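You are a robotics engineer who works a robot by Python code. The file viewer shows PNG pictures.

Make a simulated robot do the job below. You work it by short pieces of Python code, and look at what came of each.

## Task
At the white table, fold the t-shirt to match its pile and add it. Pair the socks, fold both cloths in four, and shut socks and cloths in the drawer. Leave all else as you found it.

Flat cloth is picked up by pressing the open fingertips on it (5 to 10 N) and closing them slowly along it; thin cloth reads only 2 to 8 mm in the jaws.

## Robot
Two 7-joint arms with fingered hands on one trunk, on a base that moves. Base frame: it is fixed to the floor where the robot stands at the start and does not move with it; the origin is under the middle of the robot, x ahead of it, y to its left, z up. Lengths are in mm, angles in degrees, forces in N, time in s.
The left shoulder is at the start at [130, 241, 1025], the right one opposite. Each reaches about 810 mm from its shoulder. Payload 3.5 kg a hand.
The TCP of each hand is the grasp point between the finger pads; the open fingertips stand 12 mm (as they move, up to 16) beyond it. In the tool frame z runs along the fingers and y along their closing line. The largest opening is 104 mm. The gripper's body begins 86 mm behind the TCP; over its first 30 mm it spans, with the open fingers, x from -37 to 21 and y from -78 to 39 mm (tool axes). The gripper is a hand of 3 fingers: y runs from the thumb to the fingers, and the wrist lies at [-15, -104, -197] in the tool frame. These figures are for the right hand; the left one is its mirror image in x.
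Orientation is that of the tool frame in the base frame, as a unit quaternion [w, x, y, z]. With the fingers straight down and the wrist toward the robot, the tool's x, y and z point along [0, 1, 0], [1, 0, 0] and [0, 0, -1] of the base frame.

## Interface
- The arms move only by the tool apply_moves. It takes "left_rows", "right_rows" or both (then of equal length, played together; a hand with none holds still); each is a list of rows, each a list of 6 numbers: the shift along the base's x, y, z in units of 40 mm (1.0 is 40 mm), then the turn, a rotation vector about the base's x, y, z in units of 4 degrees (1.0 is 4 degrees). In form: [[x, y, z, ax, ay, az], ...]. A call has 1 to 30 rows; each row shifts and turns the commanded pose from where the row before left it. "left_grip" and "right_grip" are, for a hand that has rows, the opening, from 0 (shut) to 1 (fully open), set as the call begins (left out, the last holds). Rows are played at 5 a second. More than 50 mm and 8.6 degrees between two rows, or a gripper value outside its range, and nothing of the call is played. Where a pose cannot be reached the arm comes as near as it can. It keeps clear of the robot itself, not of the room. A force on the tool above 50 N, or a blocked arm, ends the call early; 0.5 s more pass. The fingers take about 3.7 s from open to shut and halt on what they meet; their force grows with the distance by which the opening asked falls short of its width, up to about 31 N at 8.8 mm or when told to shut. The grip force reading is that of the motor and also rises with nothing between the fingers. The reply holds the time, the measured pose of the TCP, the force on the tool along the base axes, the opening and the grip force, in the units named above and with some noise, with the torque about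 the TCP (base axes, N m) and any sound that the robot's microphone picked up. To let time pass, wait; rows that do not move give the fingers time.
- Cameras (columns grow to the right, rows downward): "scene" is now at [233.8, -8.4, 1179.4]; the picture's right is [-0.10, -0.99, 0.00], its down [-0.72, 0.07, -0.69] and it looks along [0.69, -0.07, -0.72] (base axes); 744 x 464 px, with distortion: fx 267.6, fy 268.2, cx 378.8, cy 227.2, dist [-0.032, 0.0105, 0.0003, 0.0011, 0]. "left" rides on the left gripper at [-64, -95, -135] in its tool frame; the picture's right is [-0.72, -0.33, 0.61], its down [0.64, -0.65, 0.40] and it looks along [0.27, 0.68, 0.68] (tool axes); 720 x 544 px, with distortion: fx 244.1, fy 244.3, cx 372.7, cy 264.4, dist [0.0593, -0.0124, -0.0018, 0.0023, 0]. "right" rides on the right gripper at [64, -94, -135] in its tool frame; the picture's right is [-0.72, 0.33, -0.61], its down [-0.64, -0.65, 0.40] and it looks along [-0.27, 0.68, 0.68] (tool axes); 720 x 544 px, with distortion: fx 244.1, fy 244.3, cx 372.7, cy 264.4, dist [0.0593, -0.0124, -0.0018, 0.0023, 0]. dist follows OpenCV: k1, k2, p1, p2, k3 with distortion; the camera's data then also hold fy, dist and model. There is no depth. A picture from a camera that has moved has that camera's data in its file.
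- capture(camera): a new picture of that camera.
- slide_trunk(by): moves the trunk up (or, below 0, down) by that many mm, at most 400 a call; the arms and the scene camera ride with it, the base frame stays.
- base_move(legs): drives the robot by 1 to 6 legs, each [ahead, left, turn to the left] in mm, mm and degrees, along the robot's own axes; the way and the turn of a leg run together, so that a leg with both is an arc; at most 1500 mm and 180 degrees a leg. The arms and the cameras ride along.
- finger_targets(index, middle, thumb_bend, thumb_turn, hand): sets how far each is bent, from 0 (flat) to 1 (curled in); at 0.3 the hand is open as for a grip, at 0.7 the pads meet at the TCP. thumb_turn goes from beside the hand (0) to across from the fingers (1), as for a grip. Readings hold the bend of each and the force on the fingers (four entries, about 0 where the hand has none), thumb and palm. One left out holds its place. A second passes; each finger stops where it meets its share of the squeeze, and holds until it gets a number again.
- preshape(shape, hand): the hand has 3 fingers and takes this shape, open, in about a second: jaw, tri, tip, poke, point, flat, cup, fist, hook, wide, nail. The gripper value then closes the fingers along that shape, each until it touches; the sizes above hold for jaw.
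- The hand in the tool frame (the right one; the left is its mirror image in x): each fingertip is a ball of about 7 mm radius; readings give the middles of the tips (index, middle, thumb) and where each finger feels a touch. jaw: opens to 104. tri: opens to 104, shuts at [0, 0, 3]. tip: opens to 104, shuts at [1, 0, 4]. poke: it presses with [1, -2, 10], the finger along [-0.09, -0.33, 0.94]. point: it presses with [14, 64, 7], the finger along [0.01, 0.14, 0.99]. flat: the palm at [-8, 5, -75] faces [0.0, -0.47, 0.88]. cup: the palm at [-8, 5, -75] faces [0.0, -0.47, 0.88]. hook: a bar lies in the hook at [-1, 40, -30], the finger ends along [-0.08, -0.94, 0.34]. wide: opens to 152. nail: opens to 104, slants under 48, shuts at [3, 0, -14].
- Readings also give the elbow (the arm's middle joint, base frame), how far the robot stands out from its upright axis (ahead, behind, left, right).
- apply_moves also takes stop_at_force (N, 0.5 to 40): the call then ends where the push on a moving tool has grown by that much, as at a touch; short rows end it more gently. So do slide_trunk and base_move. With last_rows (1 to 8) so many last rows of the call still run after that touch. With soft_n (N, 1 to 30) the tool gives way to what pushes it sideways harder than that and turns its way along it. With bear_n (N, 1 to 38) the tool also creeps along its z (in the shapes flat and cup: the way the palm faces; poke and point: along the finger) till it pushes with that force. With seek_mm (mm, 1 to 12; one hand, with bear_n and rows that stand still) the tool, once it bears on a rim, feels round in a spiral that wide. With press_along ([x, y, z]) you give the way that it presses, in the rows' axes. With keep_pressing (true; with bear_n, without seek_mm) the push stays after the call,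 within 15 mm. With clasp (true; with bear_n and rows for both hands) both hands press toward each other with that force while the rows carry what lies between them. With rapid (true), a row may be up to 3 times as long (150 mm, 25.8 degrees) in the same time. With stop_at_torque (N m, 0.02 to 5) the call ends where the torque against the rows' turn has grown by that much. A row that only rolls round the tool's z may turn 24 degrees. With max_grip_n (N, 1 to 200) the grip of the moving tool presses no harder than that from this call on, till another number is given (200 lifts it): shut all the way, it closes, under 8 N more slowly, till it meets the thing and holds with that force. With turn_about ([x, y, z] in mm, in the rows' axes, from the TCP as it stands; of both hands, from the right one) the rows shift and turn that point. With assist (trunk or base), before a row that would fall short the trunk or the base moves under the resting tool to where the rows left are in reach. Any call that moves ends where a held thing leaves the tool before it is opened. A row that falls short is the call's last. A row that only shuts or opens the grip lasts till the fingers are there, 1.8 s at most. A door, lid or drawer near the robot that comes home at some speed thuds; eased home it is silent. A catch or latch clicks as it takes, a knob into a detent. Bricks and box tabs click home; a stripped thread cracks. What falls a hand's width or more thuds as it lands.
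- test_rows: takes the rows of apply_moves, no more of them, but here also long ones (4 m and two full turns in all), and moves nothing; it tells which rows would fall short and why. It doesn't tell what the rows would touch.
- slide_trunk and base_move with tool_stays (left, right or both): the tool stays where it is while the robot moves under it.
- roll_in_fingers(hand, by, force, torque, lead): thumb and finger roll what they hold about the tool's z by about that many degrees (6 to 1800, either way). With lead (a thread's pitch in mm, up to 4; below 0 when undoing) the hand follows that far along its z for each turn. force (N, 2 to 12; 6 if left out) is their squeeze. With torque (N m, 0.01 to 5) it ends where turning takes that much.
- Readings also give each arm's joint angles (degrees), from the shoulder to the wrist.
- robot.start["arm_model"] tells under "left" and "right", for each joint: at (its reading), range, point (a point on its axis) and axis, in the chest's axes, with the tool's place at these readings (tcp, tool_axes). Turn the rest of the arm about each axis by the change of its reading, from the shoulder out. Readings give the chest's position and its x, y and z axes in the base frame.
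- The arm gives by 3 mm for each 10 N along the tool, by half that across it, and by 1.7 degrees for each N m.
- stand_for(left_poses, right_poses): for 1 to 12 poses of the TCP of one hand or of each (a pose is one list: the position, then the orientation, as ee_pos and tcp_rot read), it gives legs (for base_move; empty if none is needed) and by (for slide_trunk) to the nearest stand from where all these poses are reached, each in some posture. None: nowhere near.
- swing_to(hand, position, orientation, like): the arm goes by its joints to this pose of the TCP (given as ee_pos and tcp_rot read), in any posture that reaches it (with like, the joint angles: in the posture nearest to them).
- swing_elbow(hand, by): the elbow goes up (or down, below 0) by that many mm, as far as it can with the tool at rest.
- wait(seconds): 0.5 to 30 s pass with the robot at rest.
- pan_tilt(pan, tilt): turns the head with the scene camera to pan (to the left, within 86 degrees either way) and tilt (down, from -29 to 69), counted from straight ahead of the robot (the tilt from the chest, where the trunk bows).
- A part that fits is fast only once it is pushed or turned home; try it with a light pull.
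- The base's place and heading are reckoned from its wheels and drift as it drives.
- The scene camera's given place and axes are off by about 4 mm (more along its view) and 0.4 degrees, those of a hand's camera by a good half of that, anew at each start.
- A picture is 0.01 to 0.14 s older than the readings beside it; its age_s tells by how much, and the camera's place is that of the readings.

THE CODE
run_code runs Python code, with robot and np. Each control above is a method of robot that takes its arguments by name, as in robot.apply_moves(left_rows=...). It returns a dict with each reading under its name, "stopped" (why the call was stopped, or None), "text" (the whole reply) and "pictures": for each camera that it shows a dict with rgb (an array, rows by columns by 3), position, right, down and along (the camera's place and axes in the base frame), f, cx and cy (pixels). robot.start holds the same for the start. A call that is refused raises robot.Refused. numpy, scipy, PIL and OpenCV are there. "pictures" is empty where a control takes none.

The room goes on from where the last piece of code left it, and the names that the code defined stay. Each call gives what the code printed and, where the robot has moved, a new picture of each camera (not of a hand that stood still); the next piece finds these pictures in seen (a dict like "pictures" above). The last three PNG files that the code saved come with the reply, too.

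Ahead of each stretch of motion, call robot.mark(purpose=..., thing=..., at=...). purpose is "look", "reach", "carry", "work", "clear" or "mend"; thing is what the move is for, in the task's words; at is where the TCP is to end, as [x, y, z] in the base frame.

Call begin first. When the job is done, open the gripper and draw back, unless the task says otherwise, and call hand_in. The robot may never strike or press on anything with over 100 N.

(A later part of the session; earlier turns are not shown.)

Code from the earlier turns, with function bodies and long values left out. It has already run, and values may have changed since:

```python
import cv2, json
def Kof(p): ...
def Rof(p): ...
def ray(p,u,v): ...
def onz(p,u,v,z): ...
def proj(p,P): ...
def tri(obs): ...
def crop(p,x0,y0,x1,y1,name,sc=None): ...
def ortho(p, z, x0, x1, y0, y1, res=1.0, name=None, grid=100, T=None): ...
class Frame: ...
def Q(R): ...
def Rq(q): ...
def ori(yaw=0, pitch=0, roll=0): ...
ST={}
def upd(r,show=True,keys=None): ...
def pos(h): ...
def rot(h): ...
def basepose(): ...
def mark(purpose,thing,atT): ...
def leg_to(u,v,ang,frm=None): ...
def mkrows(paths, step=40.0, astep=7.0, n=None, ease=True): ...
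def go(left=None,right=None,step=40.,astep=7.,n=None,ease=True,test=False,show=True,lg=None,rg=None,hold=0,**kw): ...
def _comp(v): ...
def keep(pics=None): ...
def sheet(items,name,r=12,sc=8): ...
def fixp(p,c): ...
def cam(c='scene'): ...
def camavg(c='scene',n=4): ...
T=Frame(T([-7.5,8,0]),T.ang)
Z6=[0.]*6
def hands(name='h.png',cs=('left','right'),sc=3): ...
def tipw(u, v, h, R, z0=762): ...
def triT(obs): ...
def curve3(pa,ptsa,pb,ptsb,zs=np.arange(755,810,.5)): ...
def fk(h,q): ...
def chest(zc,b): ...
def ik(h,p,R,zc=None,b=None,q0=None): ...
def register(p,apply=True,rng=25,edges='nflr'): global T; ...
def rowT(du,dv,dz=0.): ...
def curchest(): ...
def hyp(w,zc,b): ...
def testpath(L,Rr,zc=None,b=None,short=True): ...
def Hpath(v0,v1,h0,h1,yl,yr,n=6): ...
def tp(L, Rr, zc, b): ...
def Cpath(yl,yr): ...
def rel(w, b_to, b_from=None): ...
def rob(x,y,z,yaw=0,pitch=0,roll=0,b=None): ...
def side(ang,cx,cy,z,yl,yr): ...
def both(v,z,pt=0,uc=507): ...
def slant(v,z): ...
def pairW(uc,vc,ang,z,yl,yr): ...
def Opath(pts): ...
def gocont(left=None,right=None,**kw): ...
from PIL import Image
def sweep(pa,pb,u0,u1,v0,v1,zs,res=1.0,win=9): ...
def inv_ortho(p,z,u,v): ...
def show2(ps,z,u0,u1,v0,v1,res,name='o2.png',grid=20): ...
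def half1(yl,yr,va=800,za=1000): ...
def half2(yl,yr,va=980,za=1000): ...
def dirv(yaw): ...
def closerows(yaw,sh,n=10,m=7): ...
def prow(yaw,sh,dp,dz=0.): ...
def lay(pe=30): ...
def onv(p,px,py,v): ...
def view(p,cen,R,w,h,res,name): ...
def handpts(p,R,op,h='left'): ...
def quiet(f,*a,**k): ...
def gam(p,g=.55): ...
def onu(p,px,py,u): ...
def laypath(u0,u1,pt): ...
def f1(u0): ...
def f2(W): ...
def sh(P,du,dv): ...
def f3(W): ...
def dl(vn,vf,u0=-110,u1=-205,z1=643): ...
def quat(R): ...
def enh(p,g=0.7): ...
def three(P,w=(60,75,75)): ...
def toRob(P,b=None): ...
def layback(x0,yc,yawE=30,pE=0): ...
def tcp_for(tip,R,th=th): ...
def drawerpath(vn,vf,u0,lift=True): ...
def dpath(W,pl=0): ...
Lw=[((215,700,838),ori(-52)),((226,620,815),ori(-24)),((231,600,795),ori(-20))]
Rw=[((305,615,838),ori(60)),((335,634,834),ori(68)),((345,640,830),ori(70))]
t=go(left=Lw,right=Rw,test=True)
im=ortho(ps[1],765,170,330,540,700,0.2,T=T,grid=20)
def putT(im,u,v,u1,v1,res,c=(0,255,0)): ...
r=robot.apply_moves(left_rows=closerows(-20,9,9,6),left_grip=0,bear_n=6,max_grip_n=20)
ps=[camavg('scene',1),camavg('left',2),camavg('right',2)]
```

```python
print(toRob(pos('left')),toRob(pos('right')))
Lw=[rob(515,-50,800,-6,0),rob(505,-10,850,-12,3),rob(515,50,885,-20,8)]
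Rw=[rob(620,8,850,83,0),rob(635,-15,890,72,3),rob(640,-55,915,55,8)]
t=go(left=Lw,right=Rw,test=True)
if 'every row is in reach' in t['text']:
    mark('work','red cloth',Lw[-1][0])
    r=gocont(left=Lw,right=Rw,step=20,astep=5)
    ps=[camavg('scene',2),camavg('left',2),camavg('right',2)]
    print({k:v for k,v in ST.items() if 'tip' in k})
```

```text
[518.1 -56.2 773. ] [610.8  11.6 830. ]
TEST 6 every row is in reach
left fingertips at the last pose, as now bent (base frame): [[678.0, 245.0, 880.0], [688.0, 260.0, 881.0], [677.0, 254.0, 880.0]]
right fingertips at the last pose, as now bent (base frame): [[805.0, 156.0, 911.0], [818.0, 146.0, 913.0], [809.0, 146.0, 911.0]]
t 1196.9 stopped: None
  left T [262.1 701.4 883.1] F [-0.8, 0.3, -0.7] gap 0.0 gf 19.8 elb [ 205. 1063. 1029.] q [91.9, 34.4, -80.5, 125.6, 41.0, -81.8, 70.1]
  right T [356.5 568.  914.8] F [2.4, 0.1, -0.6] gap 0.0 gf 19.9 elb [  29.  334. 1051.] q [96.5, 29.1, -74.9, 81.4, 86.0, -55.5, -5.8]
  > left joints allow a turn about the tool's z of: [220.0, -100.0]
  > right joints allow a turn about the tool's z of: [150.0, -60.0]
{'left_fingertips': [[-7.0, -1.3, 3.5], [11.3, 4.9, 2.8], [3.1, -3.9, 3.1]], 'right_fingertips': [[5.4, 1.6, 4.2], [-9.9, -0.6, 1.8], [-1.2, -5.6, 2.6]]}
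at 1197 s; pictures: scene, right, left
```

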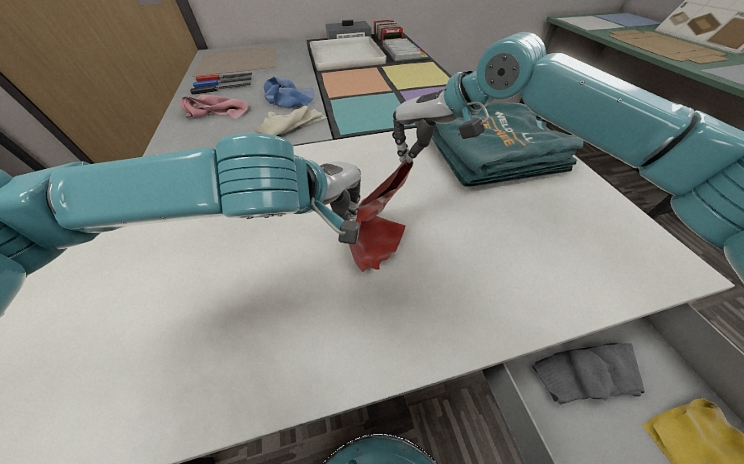

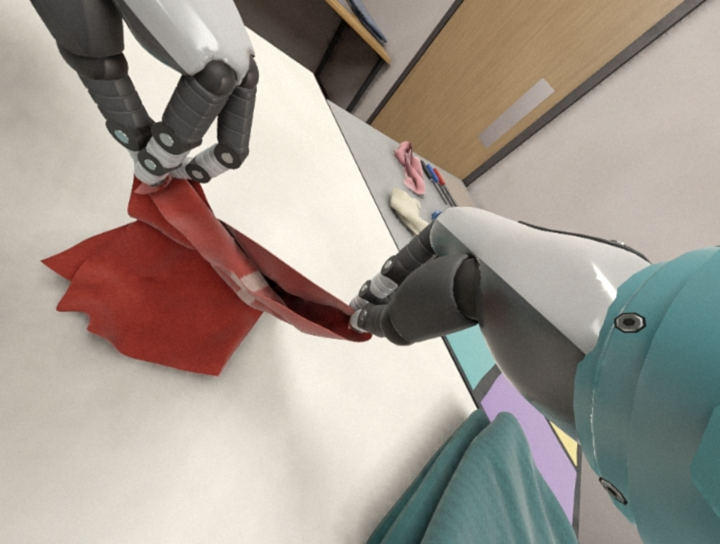

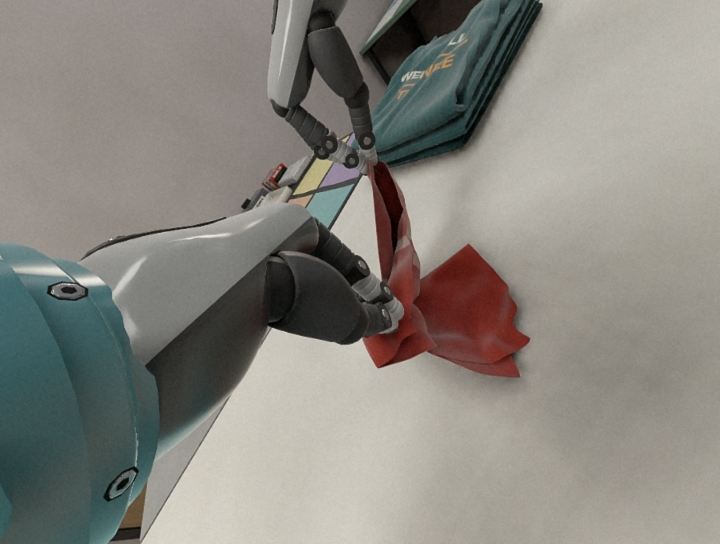

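```python
Lw=[rob(555,88,960,-22,17),rob(600,112,1040,-21,30),rob(630,120,1105,-20,40)]
Rw=[rob(638,-92,975,40,17),rob(634,-113,1045,27,30),rob(630,-120,1105,20,40)]
t=go(left=Lw,right=Rw,test=True)
if 'every row is in reach' in t['text']:
    mark('work','red cloth',Lw[-1][0])
    r=gocont(left=Lw,right=Rw,step=22,astep=5)
    ps=[camavg('scene',2),camavg('left',2),camavg('right',2)]
    print({k:v for k,v in ST.items() if 'tip' in k})
    crop(enh(ps[0],0.8),250,30,510,290,'s.png')
```

```text
TEST 9 every row is in reach
left fingertips at the last pose, as now bent (base frame): [[791.0, 319.0, 1103.0], [801.0, 334.0, 1106.0], [792.0, 329.0, 1101.0]]
right fingertips at the last pose, as now bent (base frame): [[804.0, 93.0, 1103.0], [806.0, 77.0, 1103.0], [801.0, 84.0, 1100.0]]
t 1200.5 stopped: None
  left T [ 391.   739.4 1104.8] F [0.4, -1.6, -1.2] gap 0.0 gf 20.1 elb [ 185. 1127. 1085.] q [102.2, 47.2, -65.7, 117.3, 38.6, -60.8, 57.1]
  right T [ 330.2  508.2 1105.4] F [-0.7, 3.2, -0.3] gap 0.0 gf 20.3 elb [ -37.  272. 1083.] q [101.9, 45.9, -65.3, 117.1, 37.8, -61.9, 57.5]
  > left joints allow a turn about the tool's z of: [200.0, -130.0]
  > right joints allow a turn about the tool's z of: [130.0, -200.0]
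{'left_fingertips': [[-7.0, -1.3, 3.5], [11.7, 5.5, 4.2], [2.9, -1.5, 3.3]], 'right_fingertips': [[5.4, 1.6, 4.2], [-9.9, -0.6, 1.8], [-1.2, -5.6, 2.6]]}
at 1201 s; pictures: scene, right, left, s.png
```

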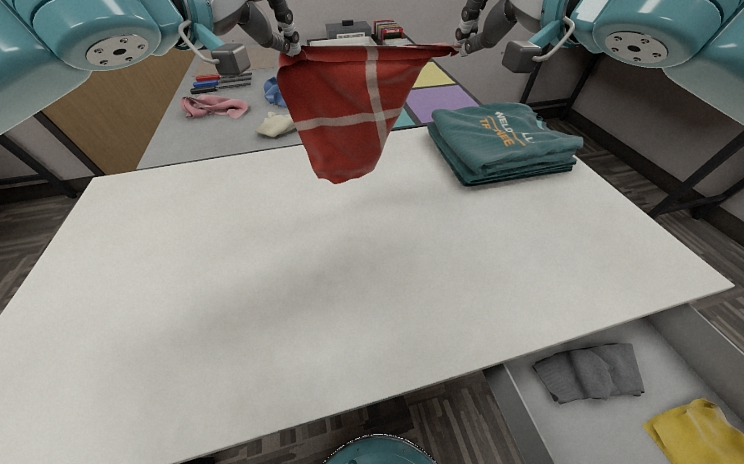

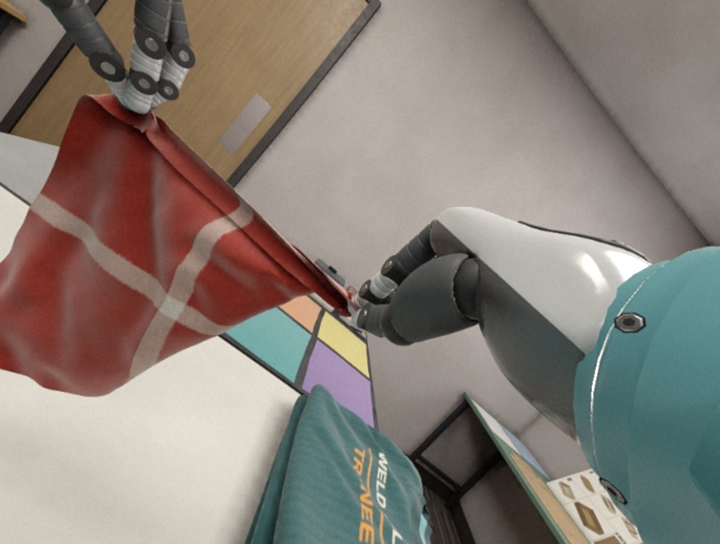

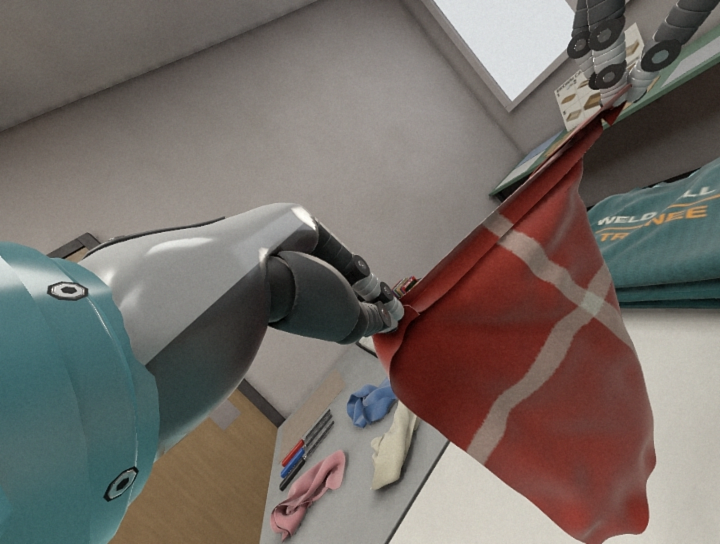

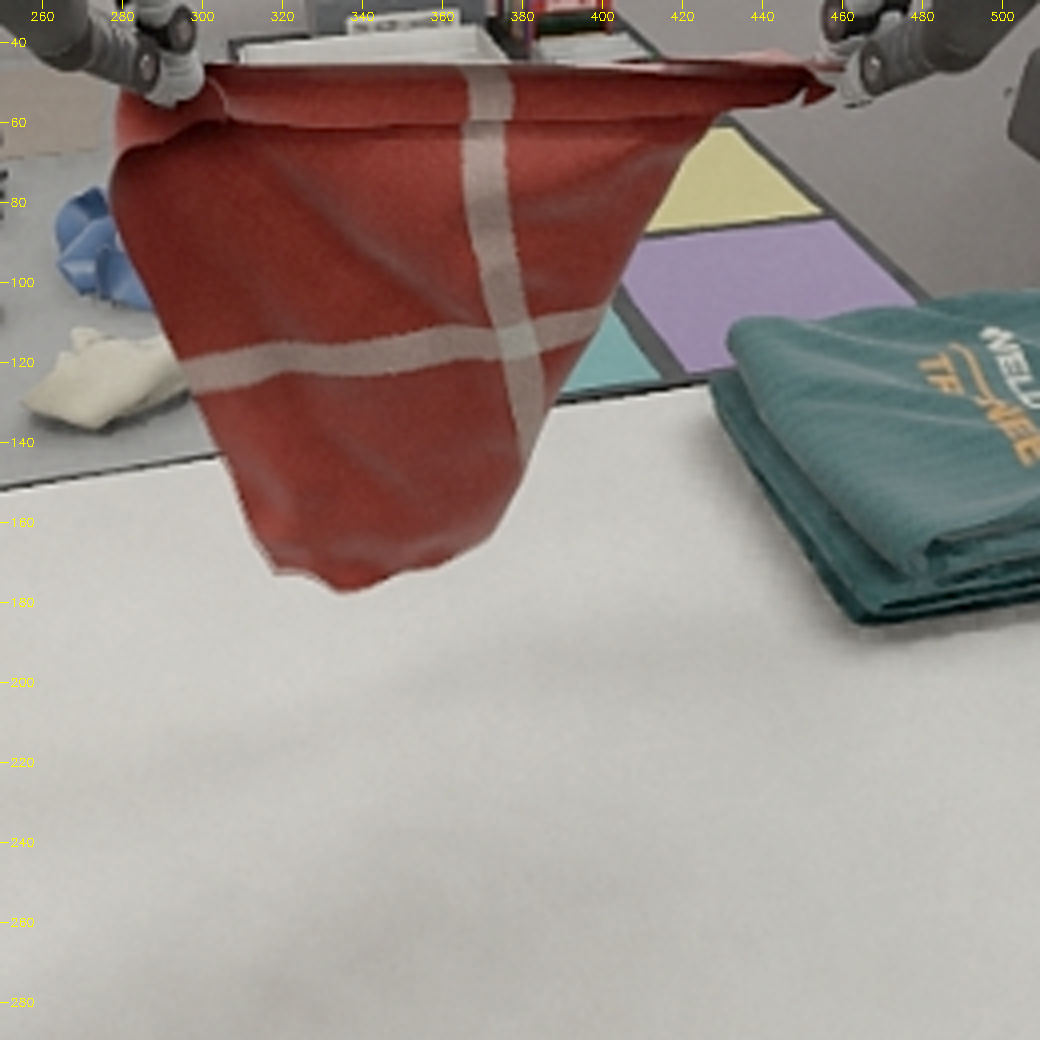

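```python
ps=[camavg('scene',4),camavg('left',4),camavg('right',4)]
crop(enh(ps[1],0.6),350,50,680,380,'l.png')
crop(enh(ps[2],0.7),60,70,400,410,'r.png')
crop(enh(ps[1],0.6),365,250,465,350,'l2.png')
```

```text
at 1203 s; pictures: l.png, r.png, l2.png
```

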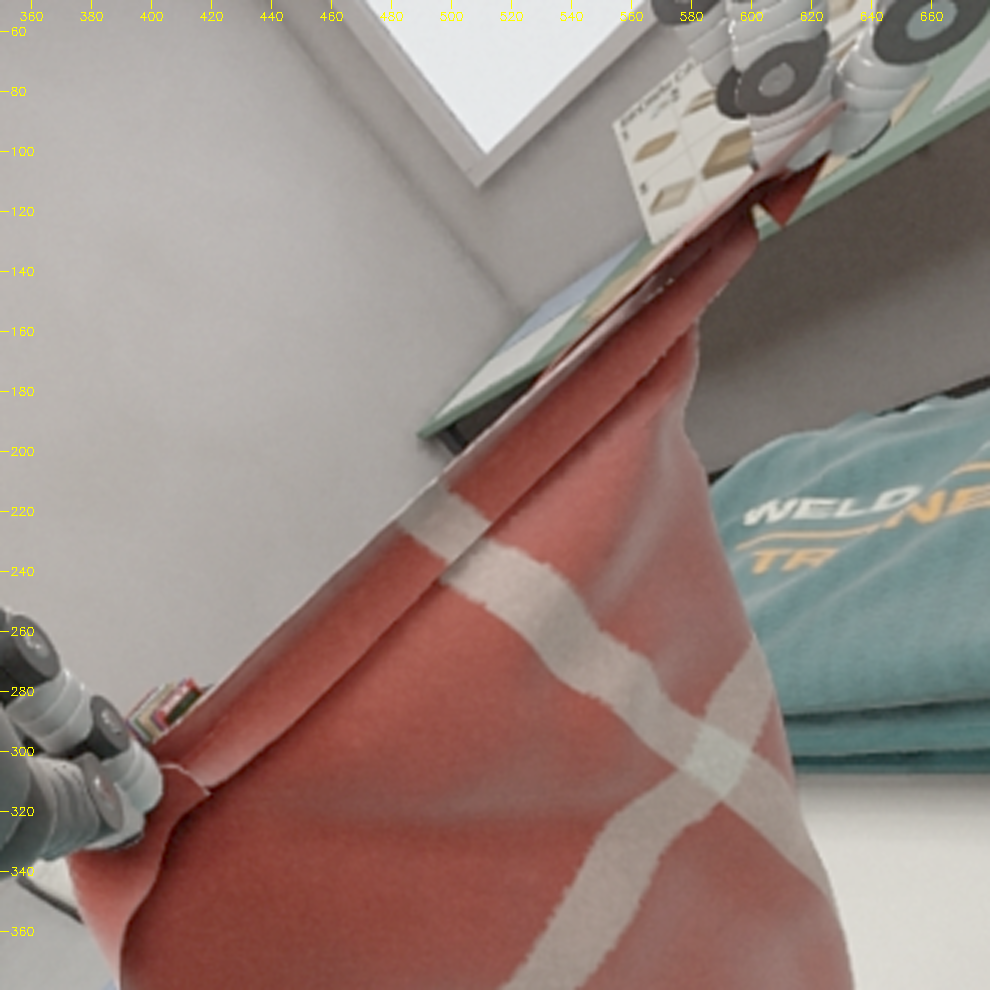

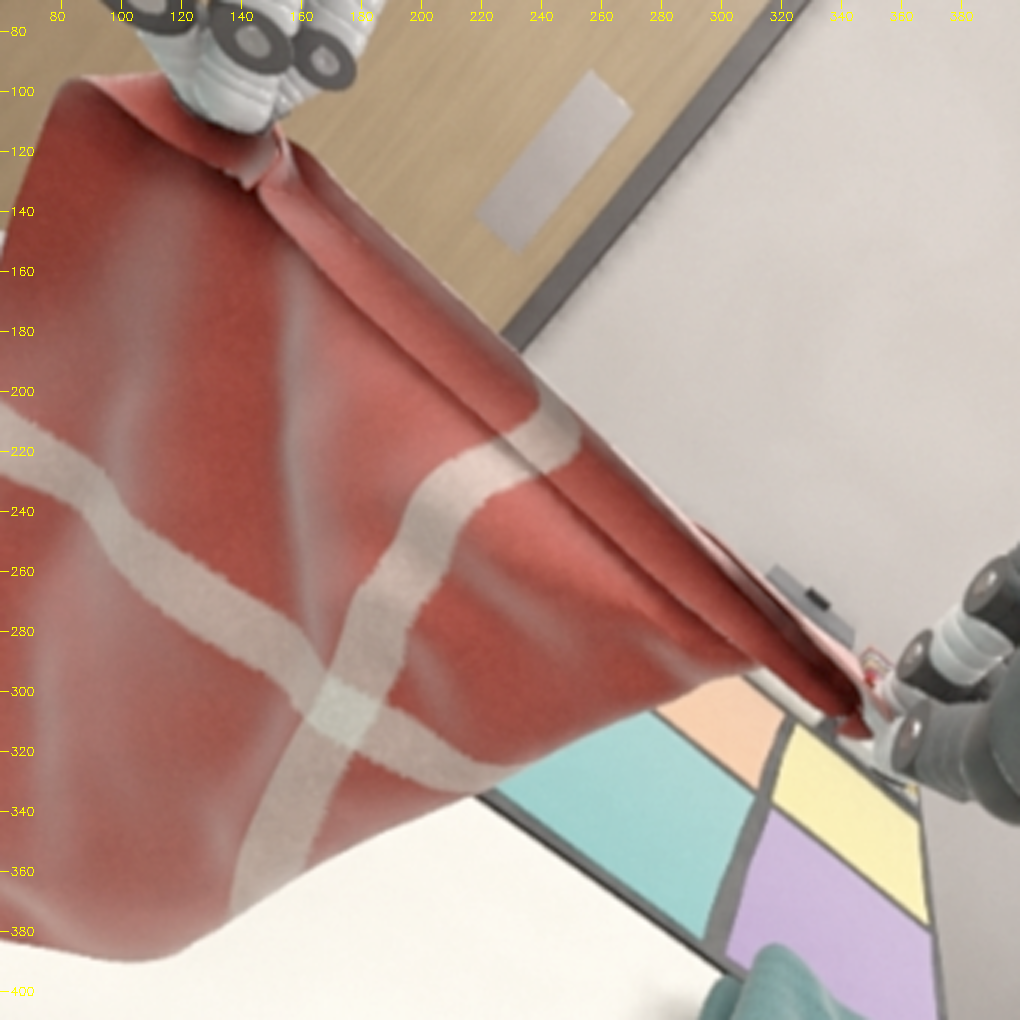

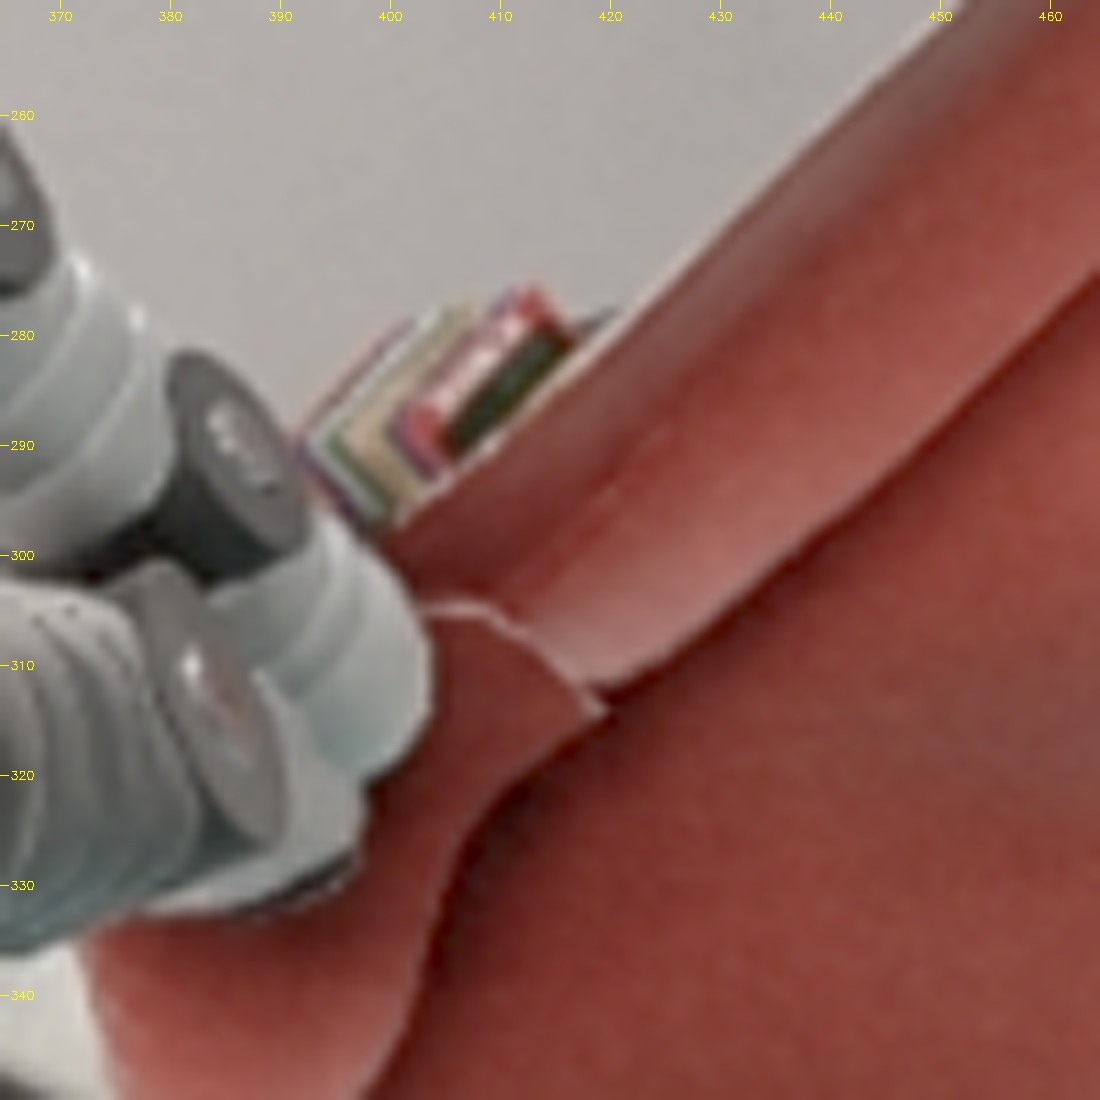

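```python
Lw=[rob(630,114,1105,-24,38),rob(630,112,1105,-28,35)]
Rw=[rob(630,-114,1105,0,36,0),rob(630,-112,1105,-22,32,0)]
t=go(left=Lw,right=Rw,test=True)
if 'every row is in reach' in t['text']:
    mark('work','red cloth',Rw[-1][0])
    r=gocont(left=Lw,right=Rw,step=22,astep=6)
    ps=[camavg('scene',2),camavg('left',2),camavg('right',2)]
    print({k:v for k,v in ST.items() if 'tip' in k})
    crop(enh(ps[0],0.8),250,10,510,270,'s.png')
```

```text
TEST 8 every row is in reach
left fingertips at the last pose, as now bent (base frame): [[790.0, 312.0, 1102.0], [803.0, 325.0, 1106.0], [792.0, 321.0, 1101.0]]
right fingertips at the last pose, as now bent (base frame): [[807.0, 98.0, 1102.0], [799.0, 84.0, 1102.0], [799.0, 93.0, 1100.0]]
t 1204.9 stopped: None
  left T [ 388.2  732.6 1105.3] F [0.0, -0.2, -1.5] gap 0.0 gf 20.3 elb [ 185. 1127. 1098.] q [106.0, 47.4, -67.2, 111.4, 54.0, -55.0, 45.2]
  right T [ 331.4  514.9 1104.1] F [-0.4, 2.3, 0.1] gap 0.0 gf 20.6 elb [  55.  378. 1130.] q [112.3, 19.1, -73.4, 101.8, 28.4, -112.1, 79.2]
  > left joints allow a turn about the tool's z of: [180.0, -140.0]
  > right joints allow a turn about the tool's z of: [100.0, -170.0]
{'left_fingertips': [[-7.0, -1.3, 3.5], [11.7, 5.5, 4.2], [2.9, -1.5, 3.3]], 'right_fingertips': [[6.8, 2.9, 3.6], [-9.9, -0.6, 1.8], [0.7, -4.0, 2.9]]}
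at 1205 s; pictures: scene, right, left, s.png
```

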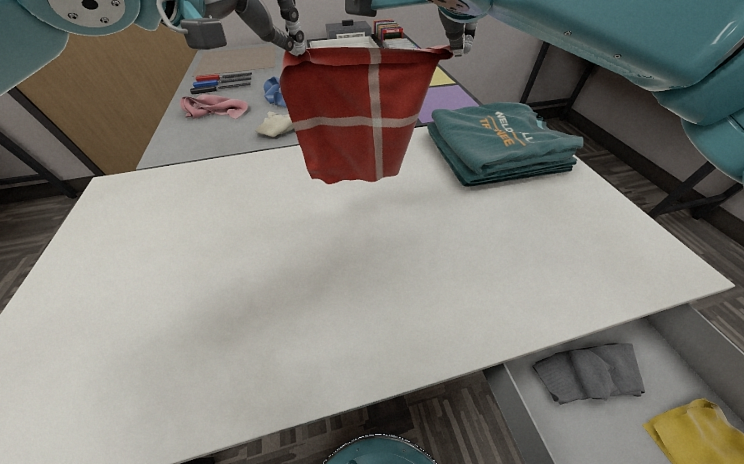

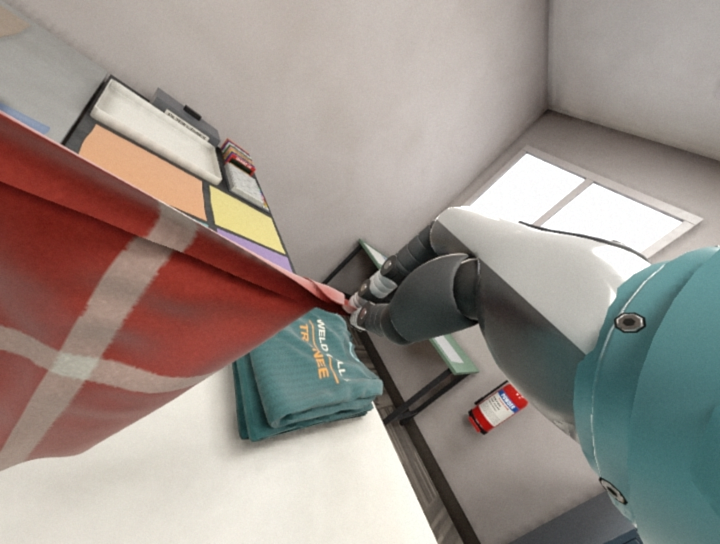

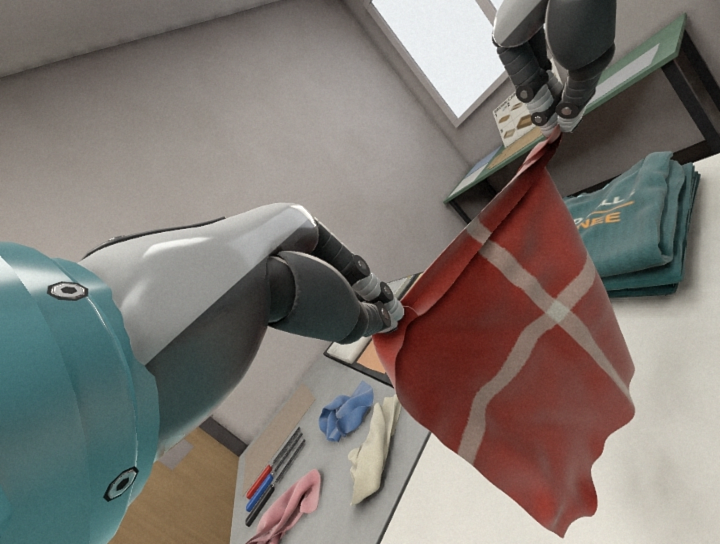

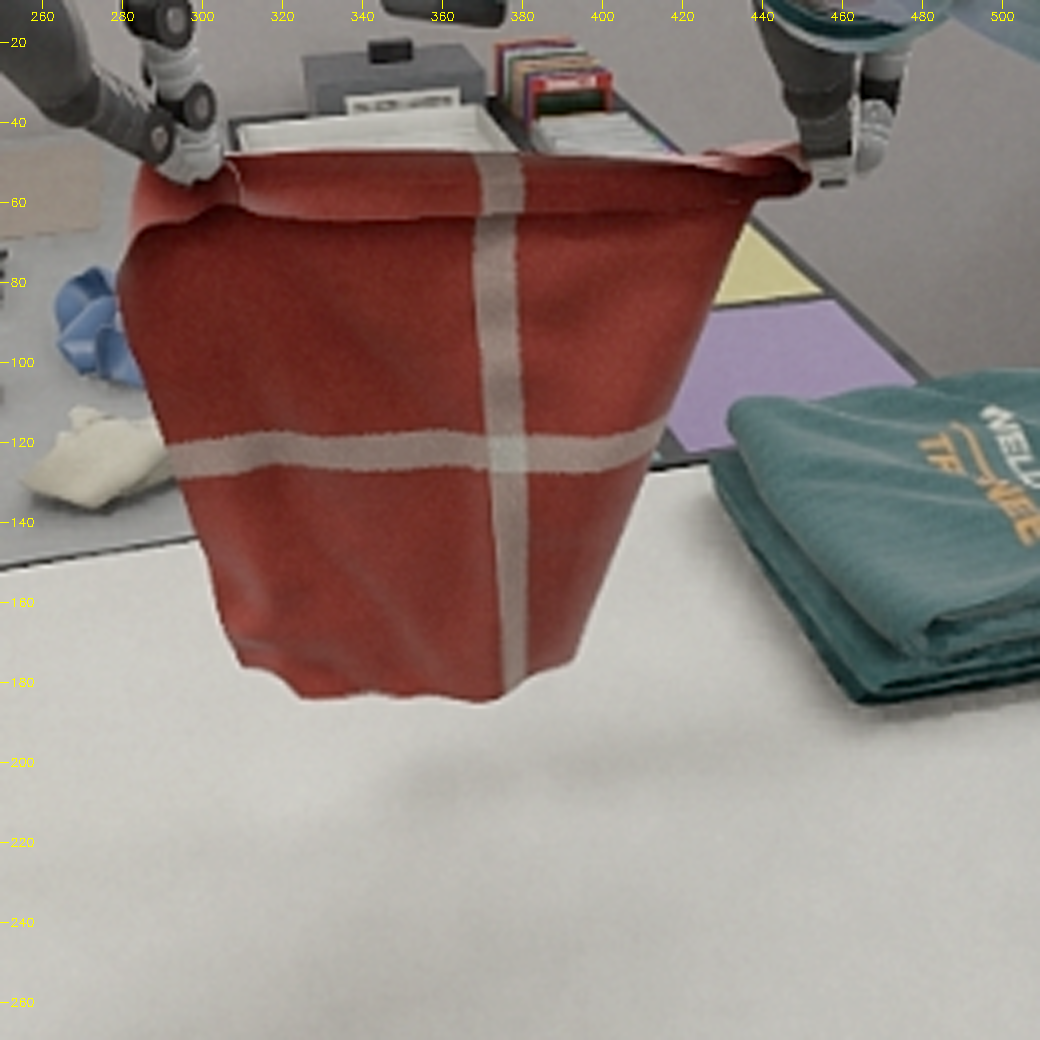

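```python
x0=700; yc=25
W=[(x0,1072,30,.0),(x0-18,1035,28,.1),(x0-65,982,22,.3),(x0-125,922,15,.5),(x0-193,858,8,.75),(x0-252,808,2,.95),(x0-290,784,0,1)]
for yrs in ([-32,-30,-22,-12,0,15,25],[-30,-25,-12,0,12,25,32],[-25,-20,-5,10,22,30,35]):
    Lw=[rob(x,yc+113,z,-28-8*s,p-5*s) for x,z,p,s in W]; Rw=[rob(x,yc-113,z,yr_,p-5*s) for (x,z,p,s),yr_ in zip(W,yrs)]
    t=go(left=Lw,right=Rw,test=True)
```

```text
TEST 16 every row is in reach
left fingertips at the last pose, as now bent (base frame): [[567.0, 330.0, 781.0], [582.0, 340.0, 780.0], [570.0, 339.0, 781.0]]
right fingertips at the last pose, as now bent (base frame): [[580.0, 116.0, 780.0], [585.0, 99.0, 783.0], [577.0, 106.0, 782.0]]
TEST 16 every row is in reach
left fingertips at the last pose, as now bent (base frame): [[567.0, 330.0, 781.0], [582.0, 340.0, 780.0], [570.0, 339.0, 781.0]]
right fingertips at the last pose, as now bent (base frame): [[579.0, 115.0, 780.0], [586.0, 99.0, 783.0], [578.0, 106.0, 782.0]]
TEST 16 every row is in reach
left fingertips at the last pose, as now bent (base frame): [[567.0, 330.0, 781.0], [582.0, 340.0, 780.0], [570.0, 339.0, 781.0]]
right fingertips at the last pose, as now bent (base frame): [[579.0, 115.0, 780.0], [586.0, 100.0, 783.0], [578.0, 106.0, 782.0]]
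at 1208 s; pictures: scene
```

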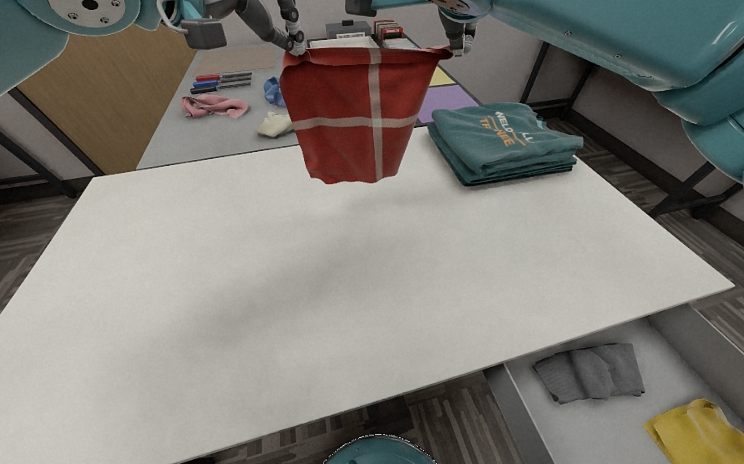

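```python
yrs=[-36,-32,-22,-12,0,15,25]
Lw=[rob(x,yc+112,z,-28-8*s,p-5*s) for x,z,p,s in W]; Rw=[rob(x,yc-112,z,yr_,p-5*s) for (x,z,p,s),yr_ in zip(W,yrs)]
L1=[rob(x0,yc+112,1082,-28,30)]; R1=[rob(x0,yc-112,1082,-36,28)]
t=go(left=L1,right=R1,test=True)
if 'every row is in reach' in t['text']:
    mark('carry','red cloth',Rw[-1][0])
    r=gocont(left=L1,right=R1,step=16,astep=4)
    ps=[camavg('scene',2),camavg('left',2),camavg('right',2)]
    print({k:v for k,v in ST.items() if 'tip' in k})
    crop(enh(ps[0],0.8),250,10,510,270,'s.png')
```

```text
TEST 3 every row is in reach
left fingertips at the last pose, as now bent (base frame): [[859.0, 340.0, 1079.0], [872.0, 353.0, 1082.0], [861.0, 349.0, 1078.0]]
right fingertips at the last pose, as now bent (base frame): [[879.0, 125.0, 1081.0], [865.0, 114.0, 1080.0], [869.0, 123.0, 1078.0]]
t 1209.5 stopped: None
  left T [ 463.3  738.6 1081.2] F [-0.1, -1.2, -1.2] gap 0.0 gf 19.4 elb [ 198. 1098. 1096.] q [105.5, 41.4, -68.9, 90.5, 65.1, -50.0, 26.4]
  right T [ 406.3  521.9 1082.6] F [-1.6, 3.4, 0.6] gap 0.0 gf 20.0 elb [  87.  466. 1129.] q [112.3, 1.4, -76.1, 66.0, 23.5, -107.1, 80.0]
  > left joints allow a turn about the tool's z of: [80.0, -140.0]
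  > right joints allow a turn about the tool's z of: [30.0, -120.0]
{'left_fingertips': [[-7.0, -1.3, 3.5], [11.7, 5.5, 4.2], [2.9, -1.5, 3.3]], 'right_fingertips': [[6.8, 2.9, 3.6], [-9.9, -0.6, 1.8], [0.7, -4.0, 2.9]]}
at 1210 s; pictures: scene, right, left, s.png
```

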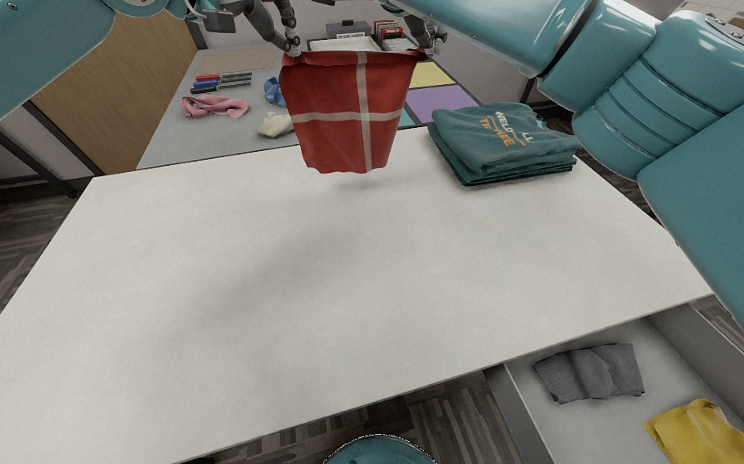

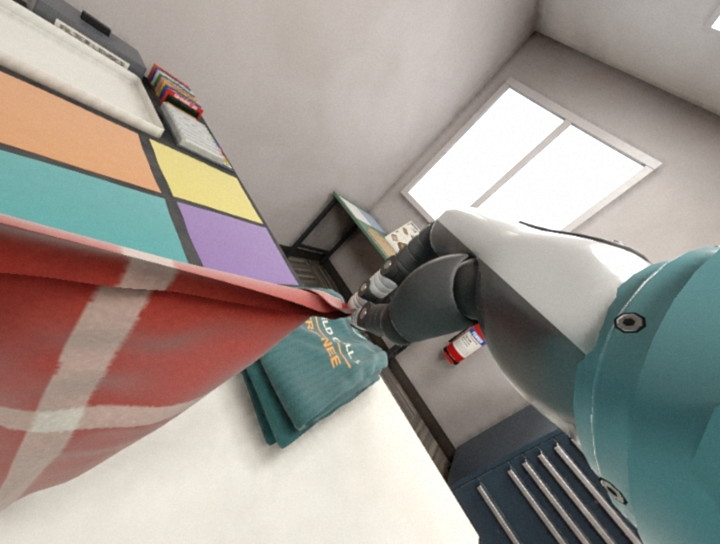

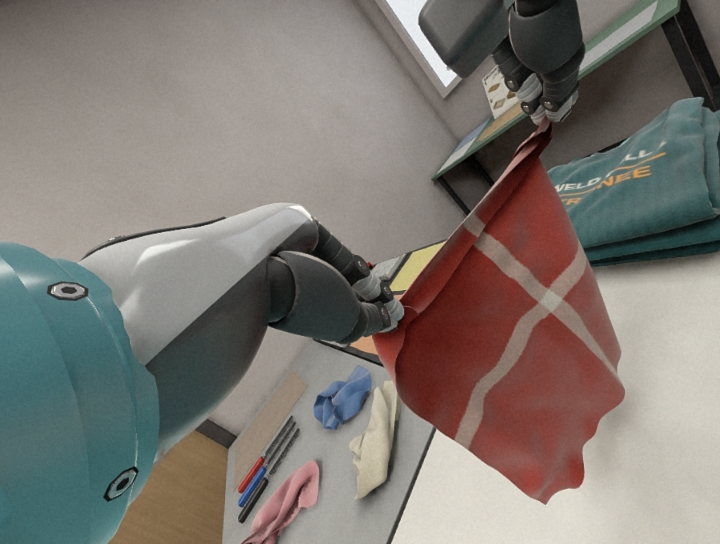

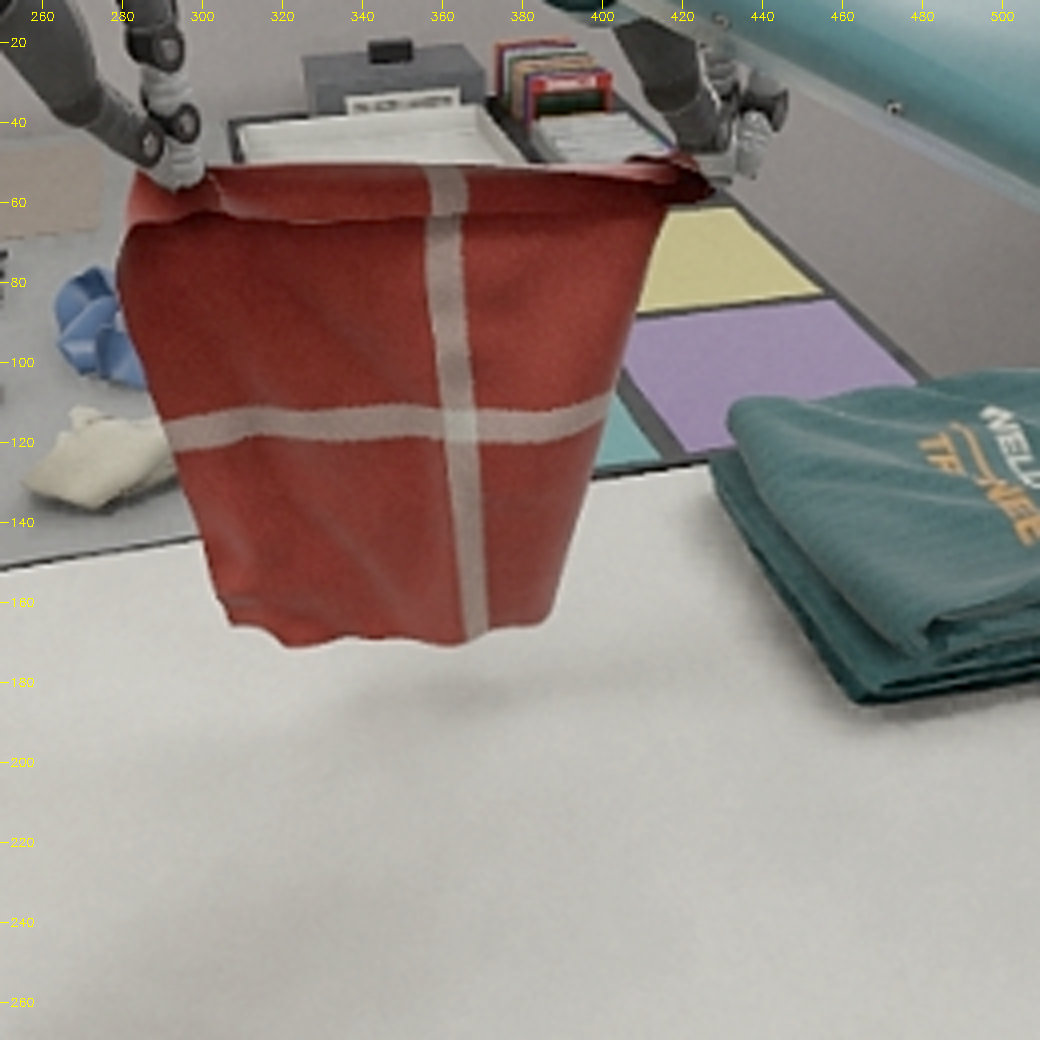

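```python
W=[(x0-6,1048,28,.05),(x0-24,1018,26,.12),(x0-68,970,21,.3),(x0-125,914,14,.5),(x0-190,853,8,.75),(x0-248,806,2,.95),(x0-285,784,0,1)]
yrs=[-35,-32,-22,-12,0,14,22]
Lw=[rob(x,yc+112+4*s,z,-28-8*s,p-5*s) for x,z,p,s in W]; Rw=[rob(x,yc-112-4*s,z,yr_,p-5*s) for (x,z,p,s),yr_ in zip(W,yrs)]
t=go(left=Lw,right=Rw,test=True)
if 'every row is in reach' in t['text']:
    r=gocont(left=Lw,right=Rw,step=22,astep=5)
    ps=[camavg('scene',2),camavg('left',2),camavg('right',2)]
    print({k:v for k,v in ST.items() if 'tip' in k})
    show2(ps,763,120,500,500,860,0.7,'o2.png',grid=50)
```

```text
TEST 14 every row is in reach
left fingertips at the last pose, as now bent (base frame): [[571.0, 333.0, 782.0], [587.0, 343.0, 780.0], [575.0, 342.0, 782.0]]
right fingertips at the last pose, as now bent (base frame): [[586.0, 113.0, 780.0], [589.0, 96.0, 782.0], [582.0, 104.0, 782.0]]
t 1216.9 stopped: None
  left T [187.4 814.7 784.7] F [-0.6, -1.2, -0.2] gap 0.0 gf 20.6 elb [ 146. 1172. 1009.] q [81.5, 57.0, -87.7, 138.0, 44.9, -65.9, 51.1]
  right T [128.6 590.9 783.7] F [1.7, 1.8, 0.2] gap 0.0 gf 19.9 elb [-36. 297. 971.] q [77.3, 40.5, -84.6, 136.3, 36.7, -85.3, 71.3]
  > left joints allow a turn about the tool's z of: [220.0, -110.0]
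  > right joints allow a turn about the tool's z of: [90.0, -240.0]
{'left_fingertips': [[-7.0, -1.3, 3.5], [10.8, 7.1, 5.1], [2.4, -2.0, 3.4]], 'right_fingertips': [[6.8, 2.9, 3.6], [-9.5, 1.3, 3.6], [-2.1, -1.5, 1.7]]}
at 1217 s; pictures: scene, right, left, o2.png
```

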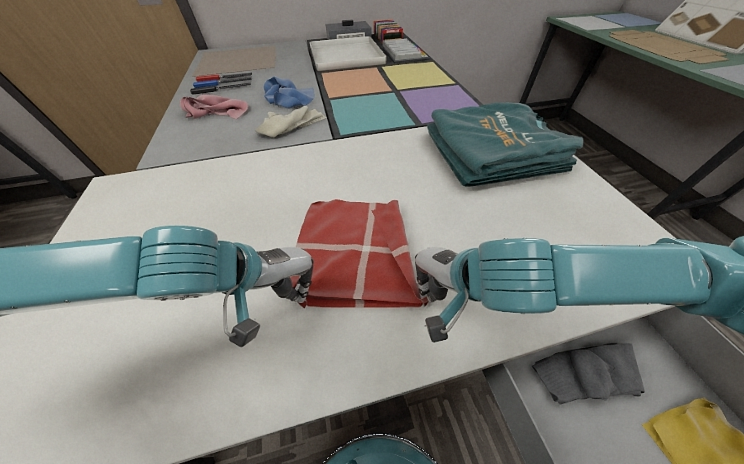

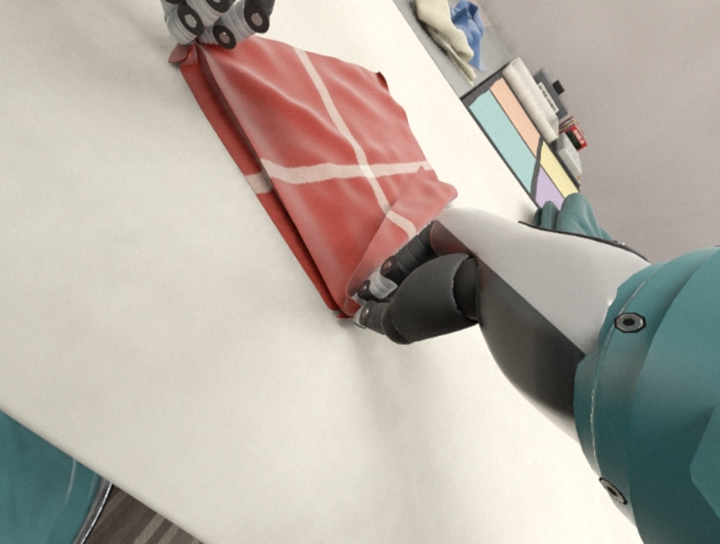

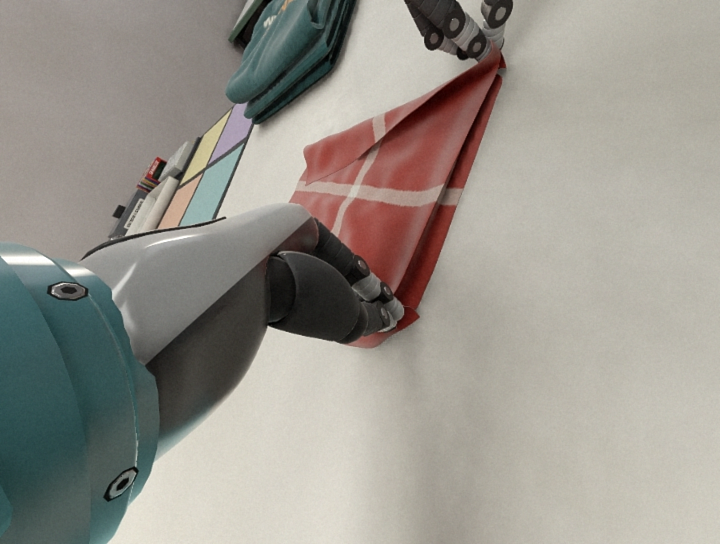

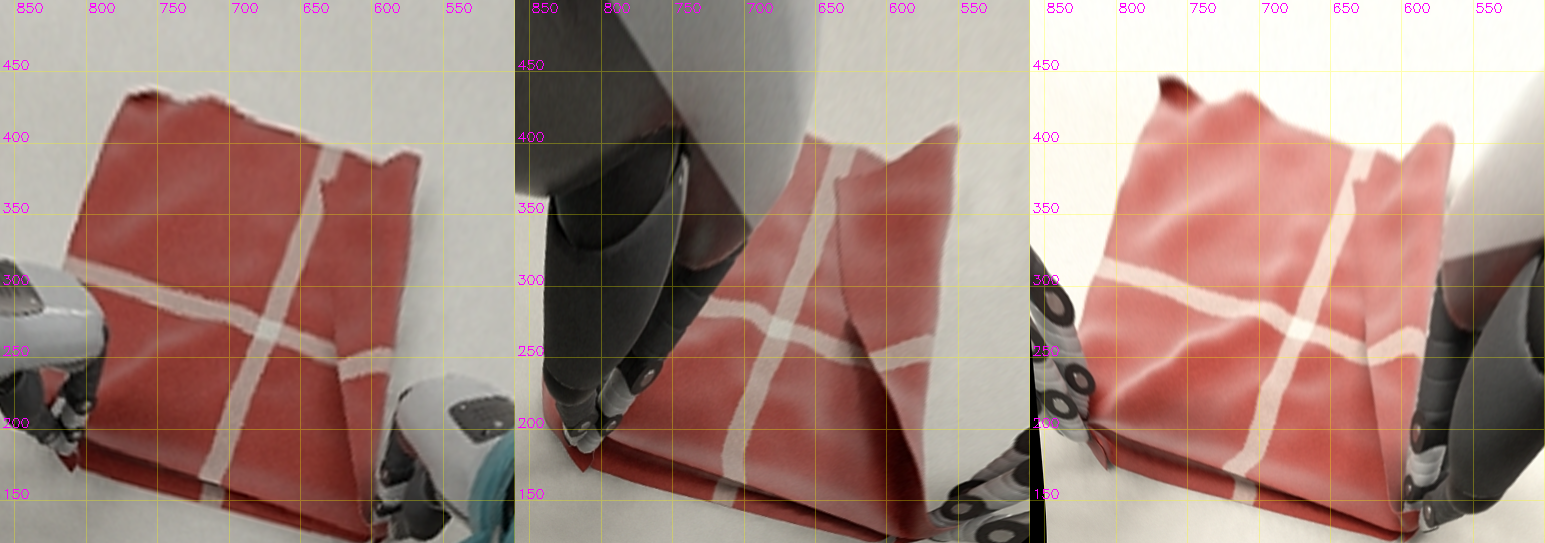

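```python
b=basepose()
yL=b[2]-36; yR=b[2]+22
pL=pos('left').copy(); pR=pos('right').copy()
mark('clear','red cloth',(pL[0]-10,pL[1]+15,830))
r=gocont(left=[((pL[0]-2,pL[1]+2,775),ori(yL,-2))],right=[((pR[0]-2,pR[1]-2,775),ori(yR,-2))],step=8,show=False)
r=robot.apply_moves(left_rows=closerows(yL,-11,5,4),right_rows=closerows(yR,-9,5,4),left_grip=0.24,right_grip=0.22); upd(r,False); print(r['left_force'],r['right_force'],r['stopped'])
pL=pos('left').copy(); pR=pos('right').copy()
r=gocont(left=[((pL[0],pL[1]+2,800),ori(yL)),((pL[0]+25,pL[1]+60,860),ori(yL-15))],right=[((pR[0],pR[1]-2,800),ori(yR)),((pR[0]+25,pR[1]-55,860),ori(yR+15))],step=30)
ps=[camavg('scene',4),camavg('left',2),camavg('right',2)]
show2(ps,763,90,480,510,870,0.7,'o2.png',grid=50)
```

```text
[-0.2, -0.6, -0.1] [2.1, 1.5, -0.3] None
t 1220.9 stopped: None
  left T [204.2 885.5 859.6] F [-0.9, -0.9, -0.4] gap 24.8 gf 0.0 elb [  72. 1247. 1064.] q [90.3, 79.2, -80.7, 138.9, 78.2, -52.5, 11.0]
  right T [143.6 532.1 860.9] F [1.7, 0.9, -0.2] gap 23.8 gf 0.0 elb [ -98.  244. 1033.] q [87.5, 58.2, -76.7, 137.8, 58.0, -68.2, 44.7]
  > left joints allow a turn about the tool's z of: [210.0, -10.0]
  > right joints allow a turn about the tool's z of: [110.0, -220.0]
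at 1221 s; pictures: scene, right, left, o2.png
```

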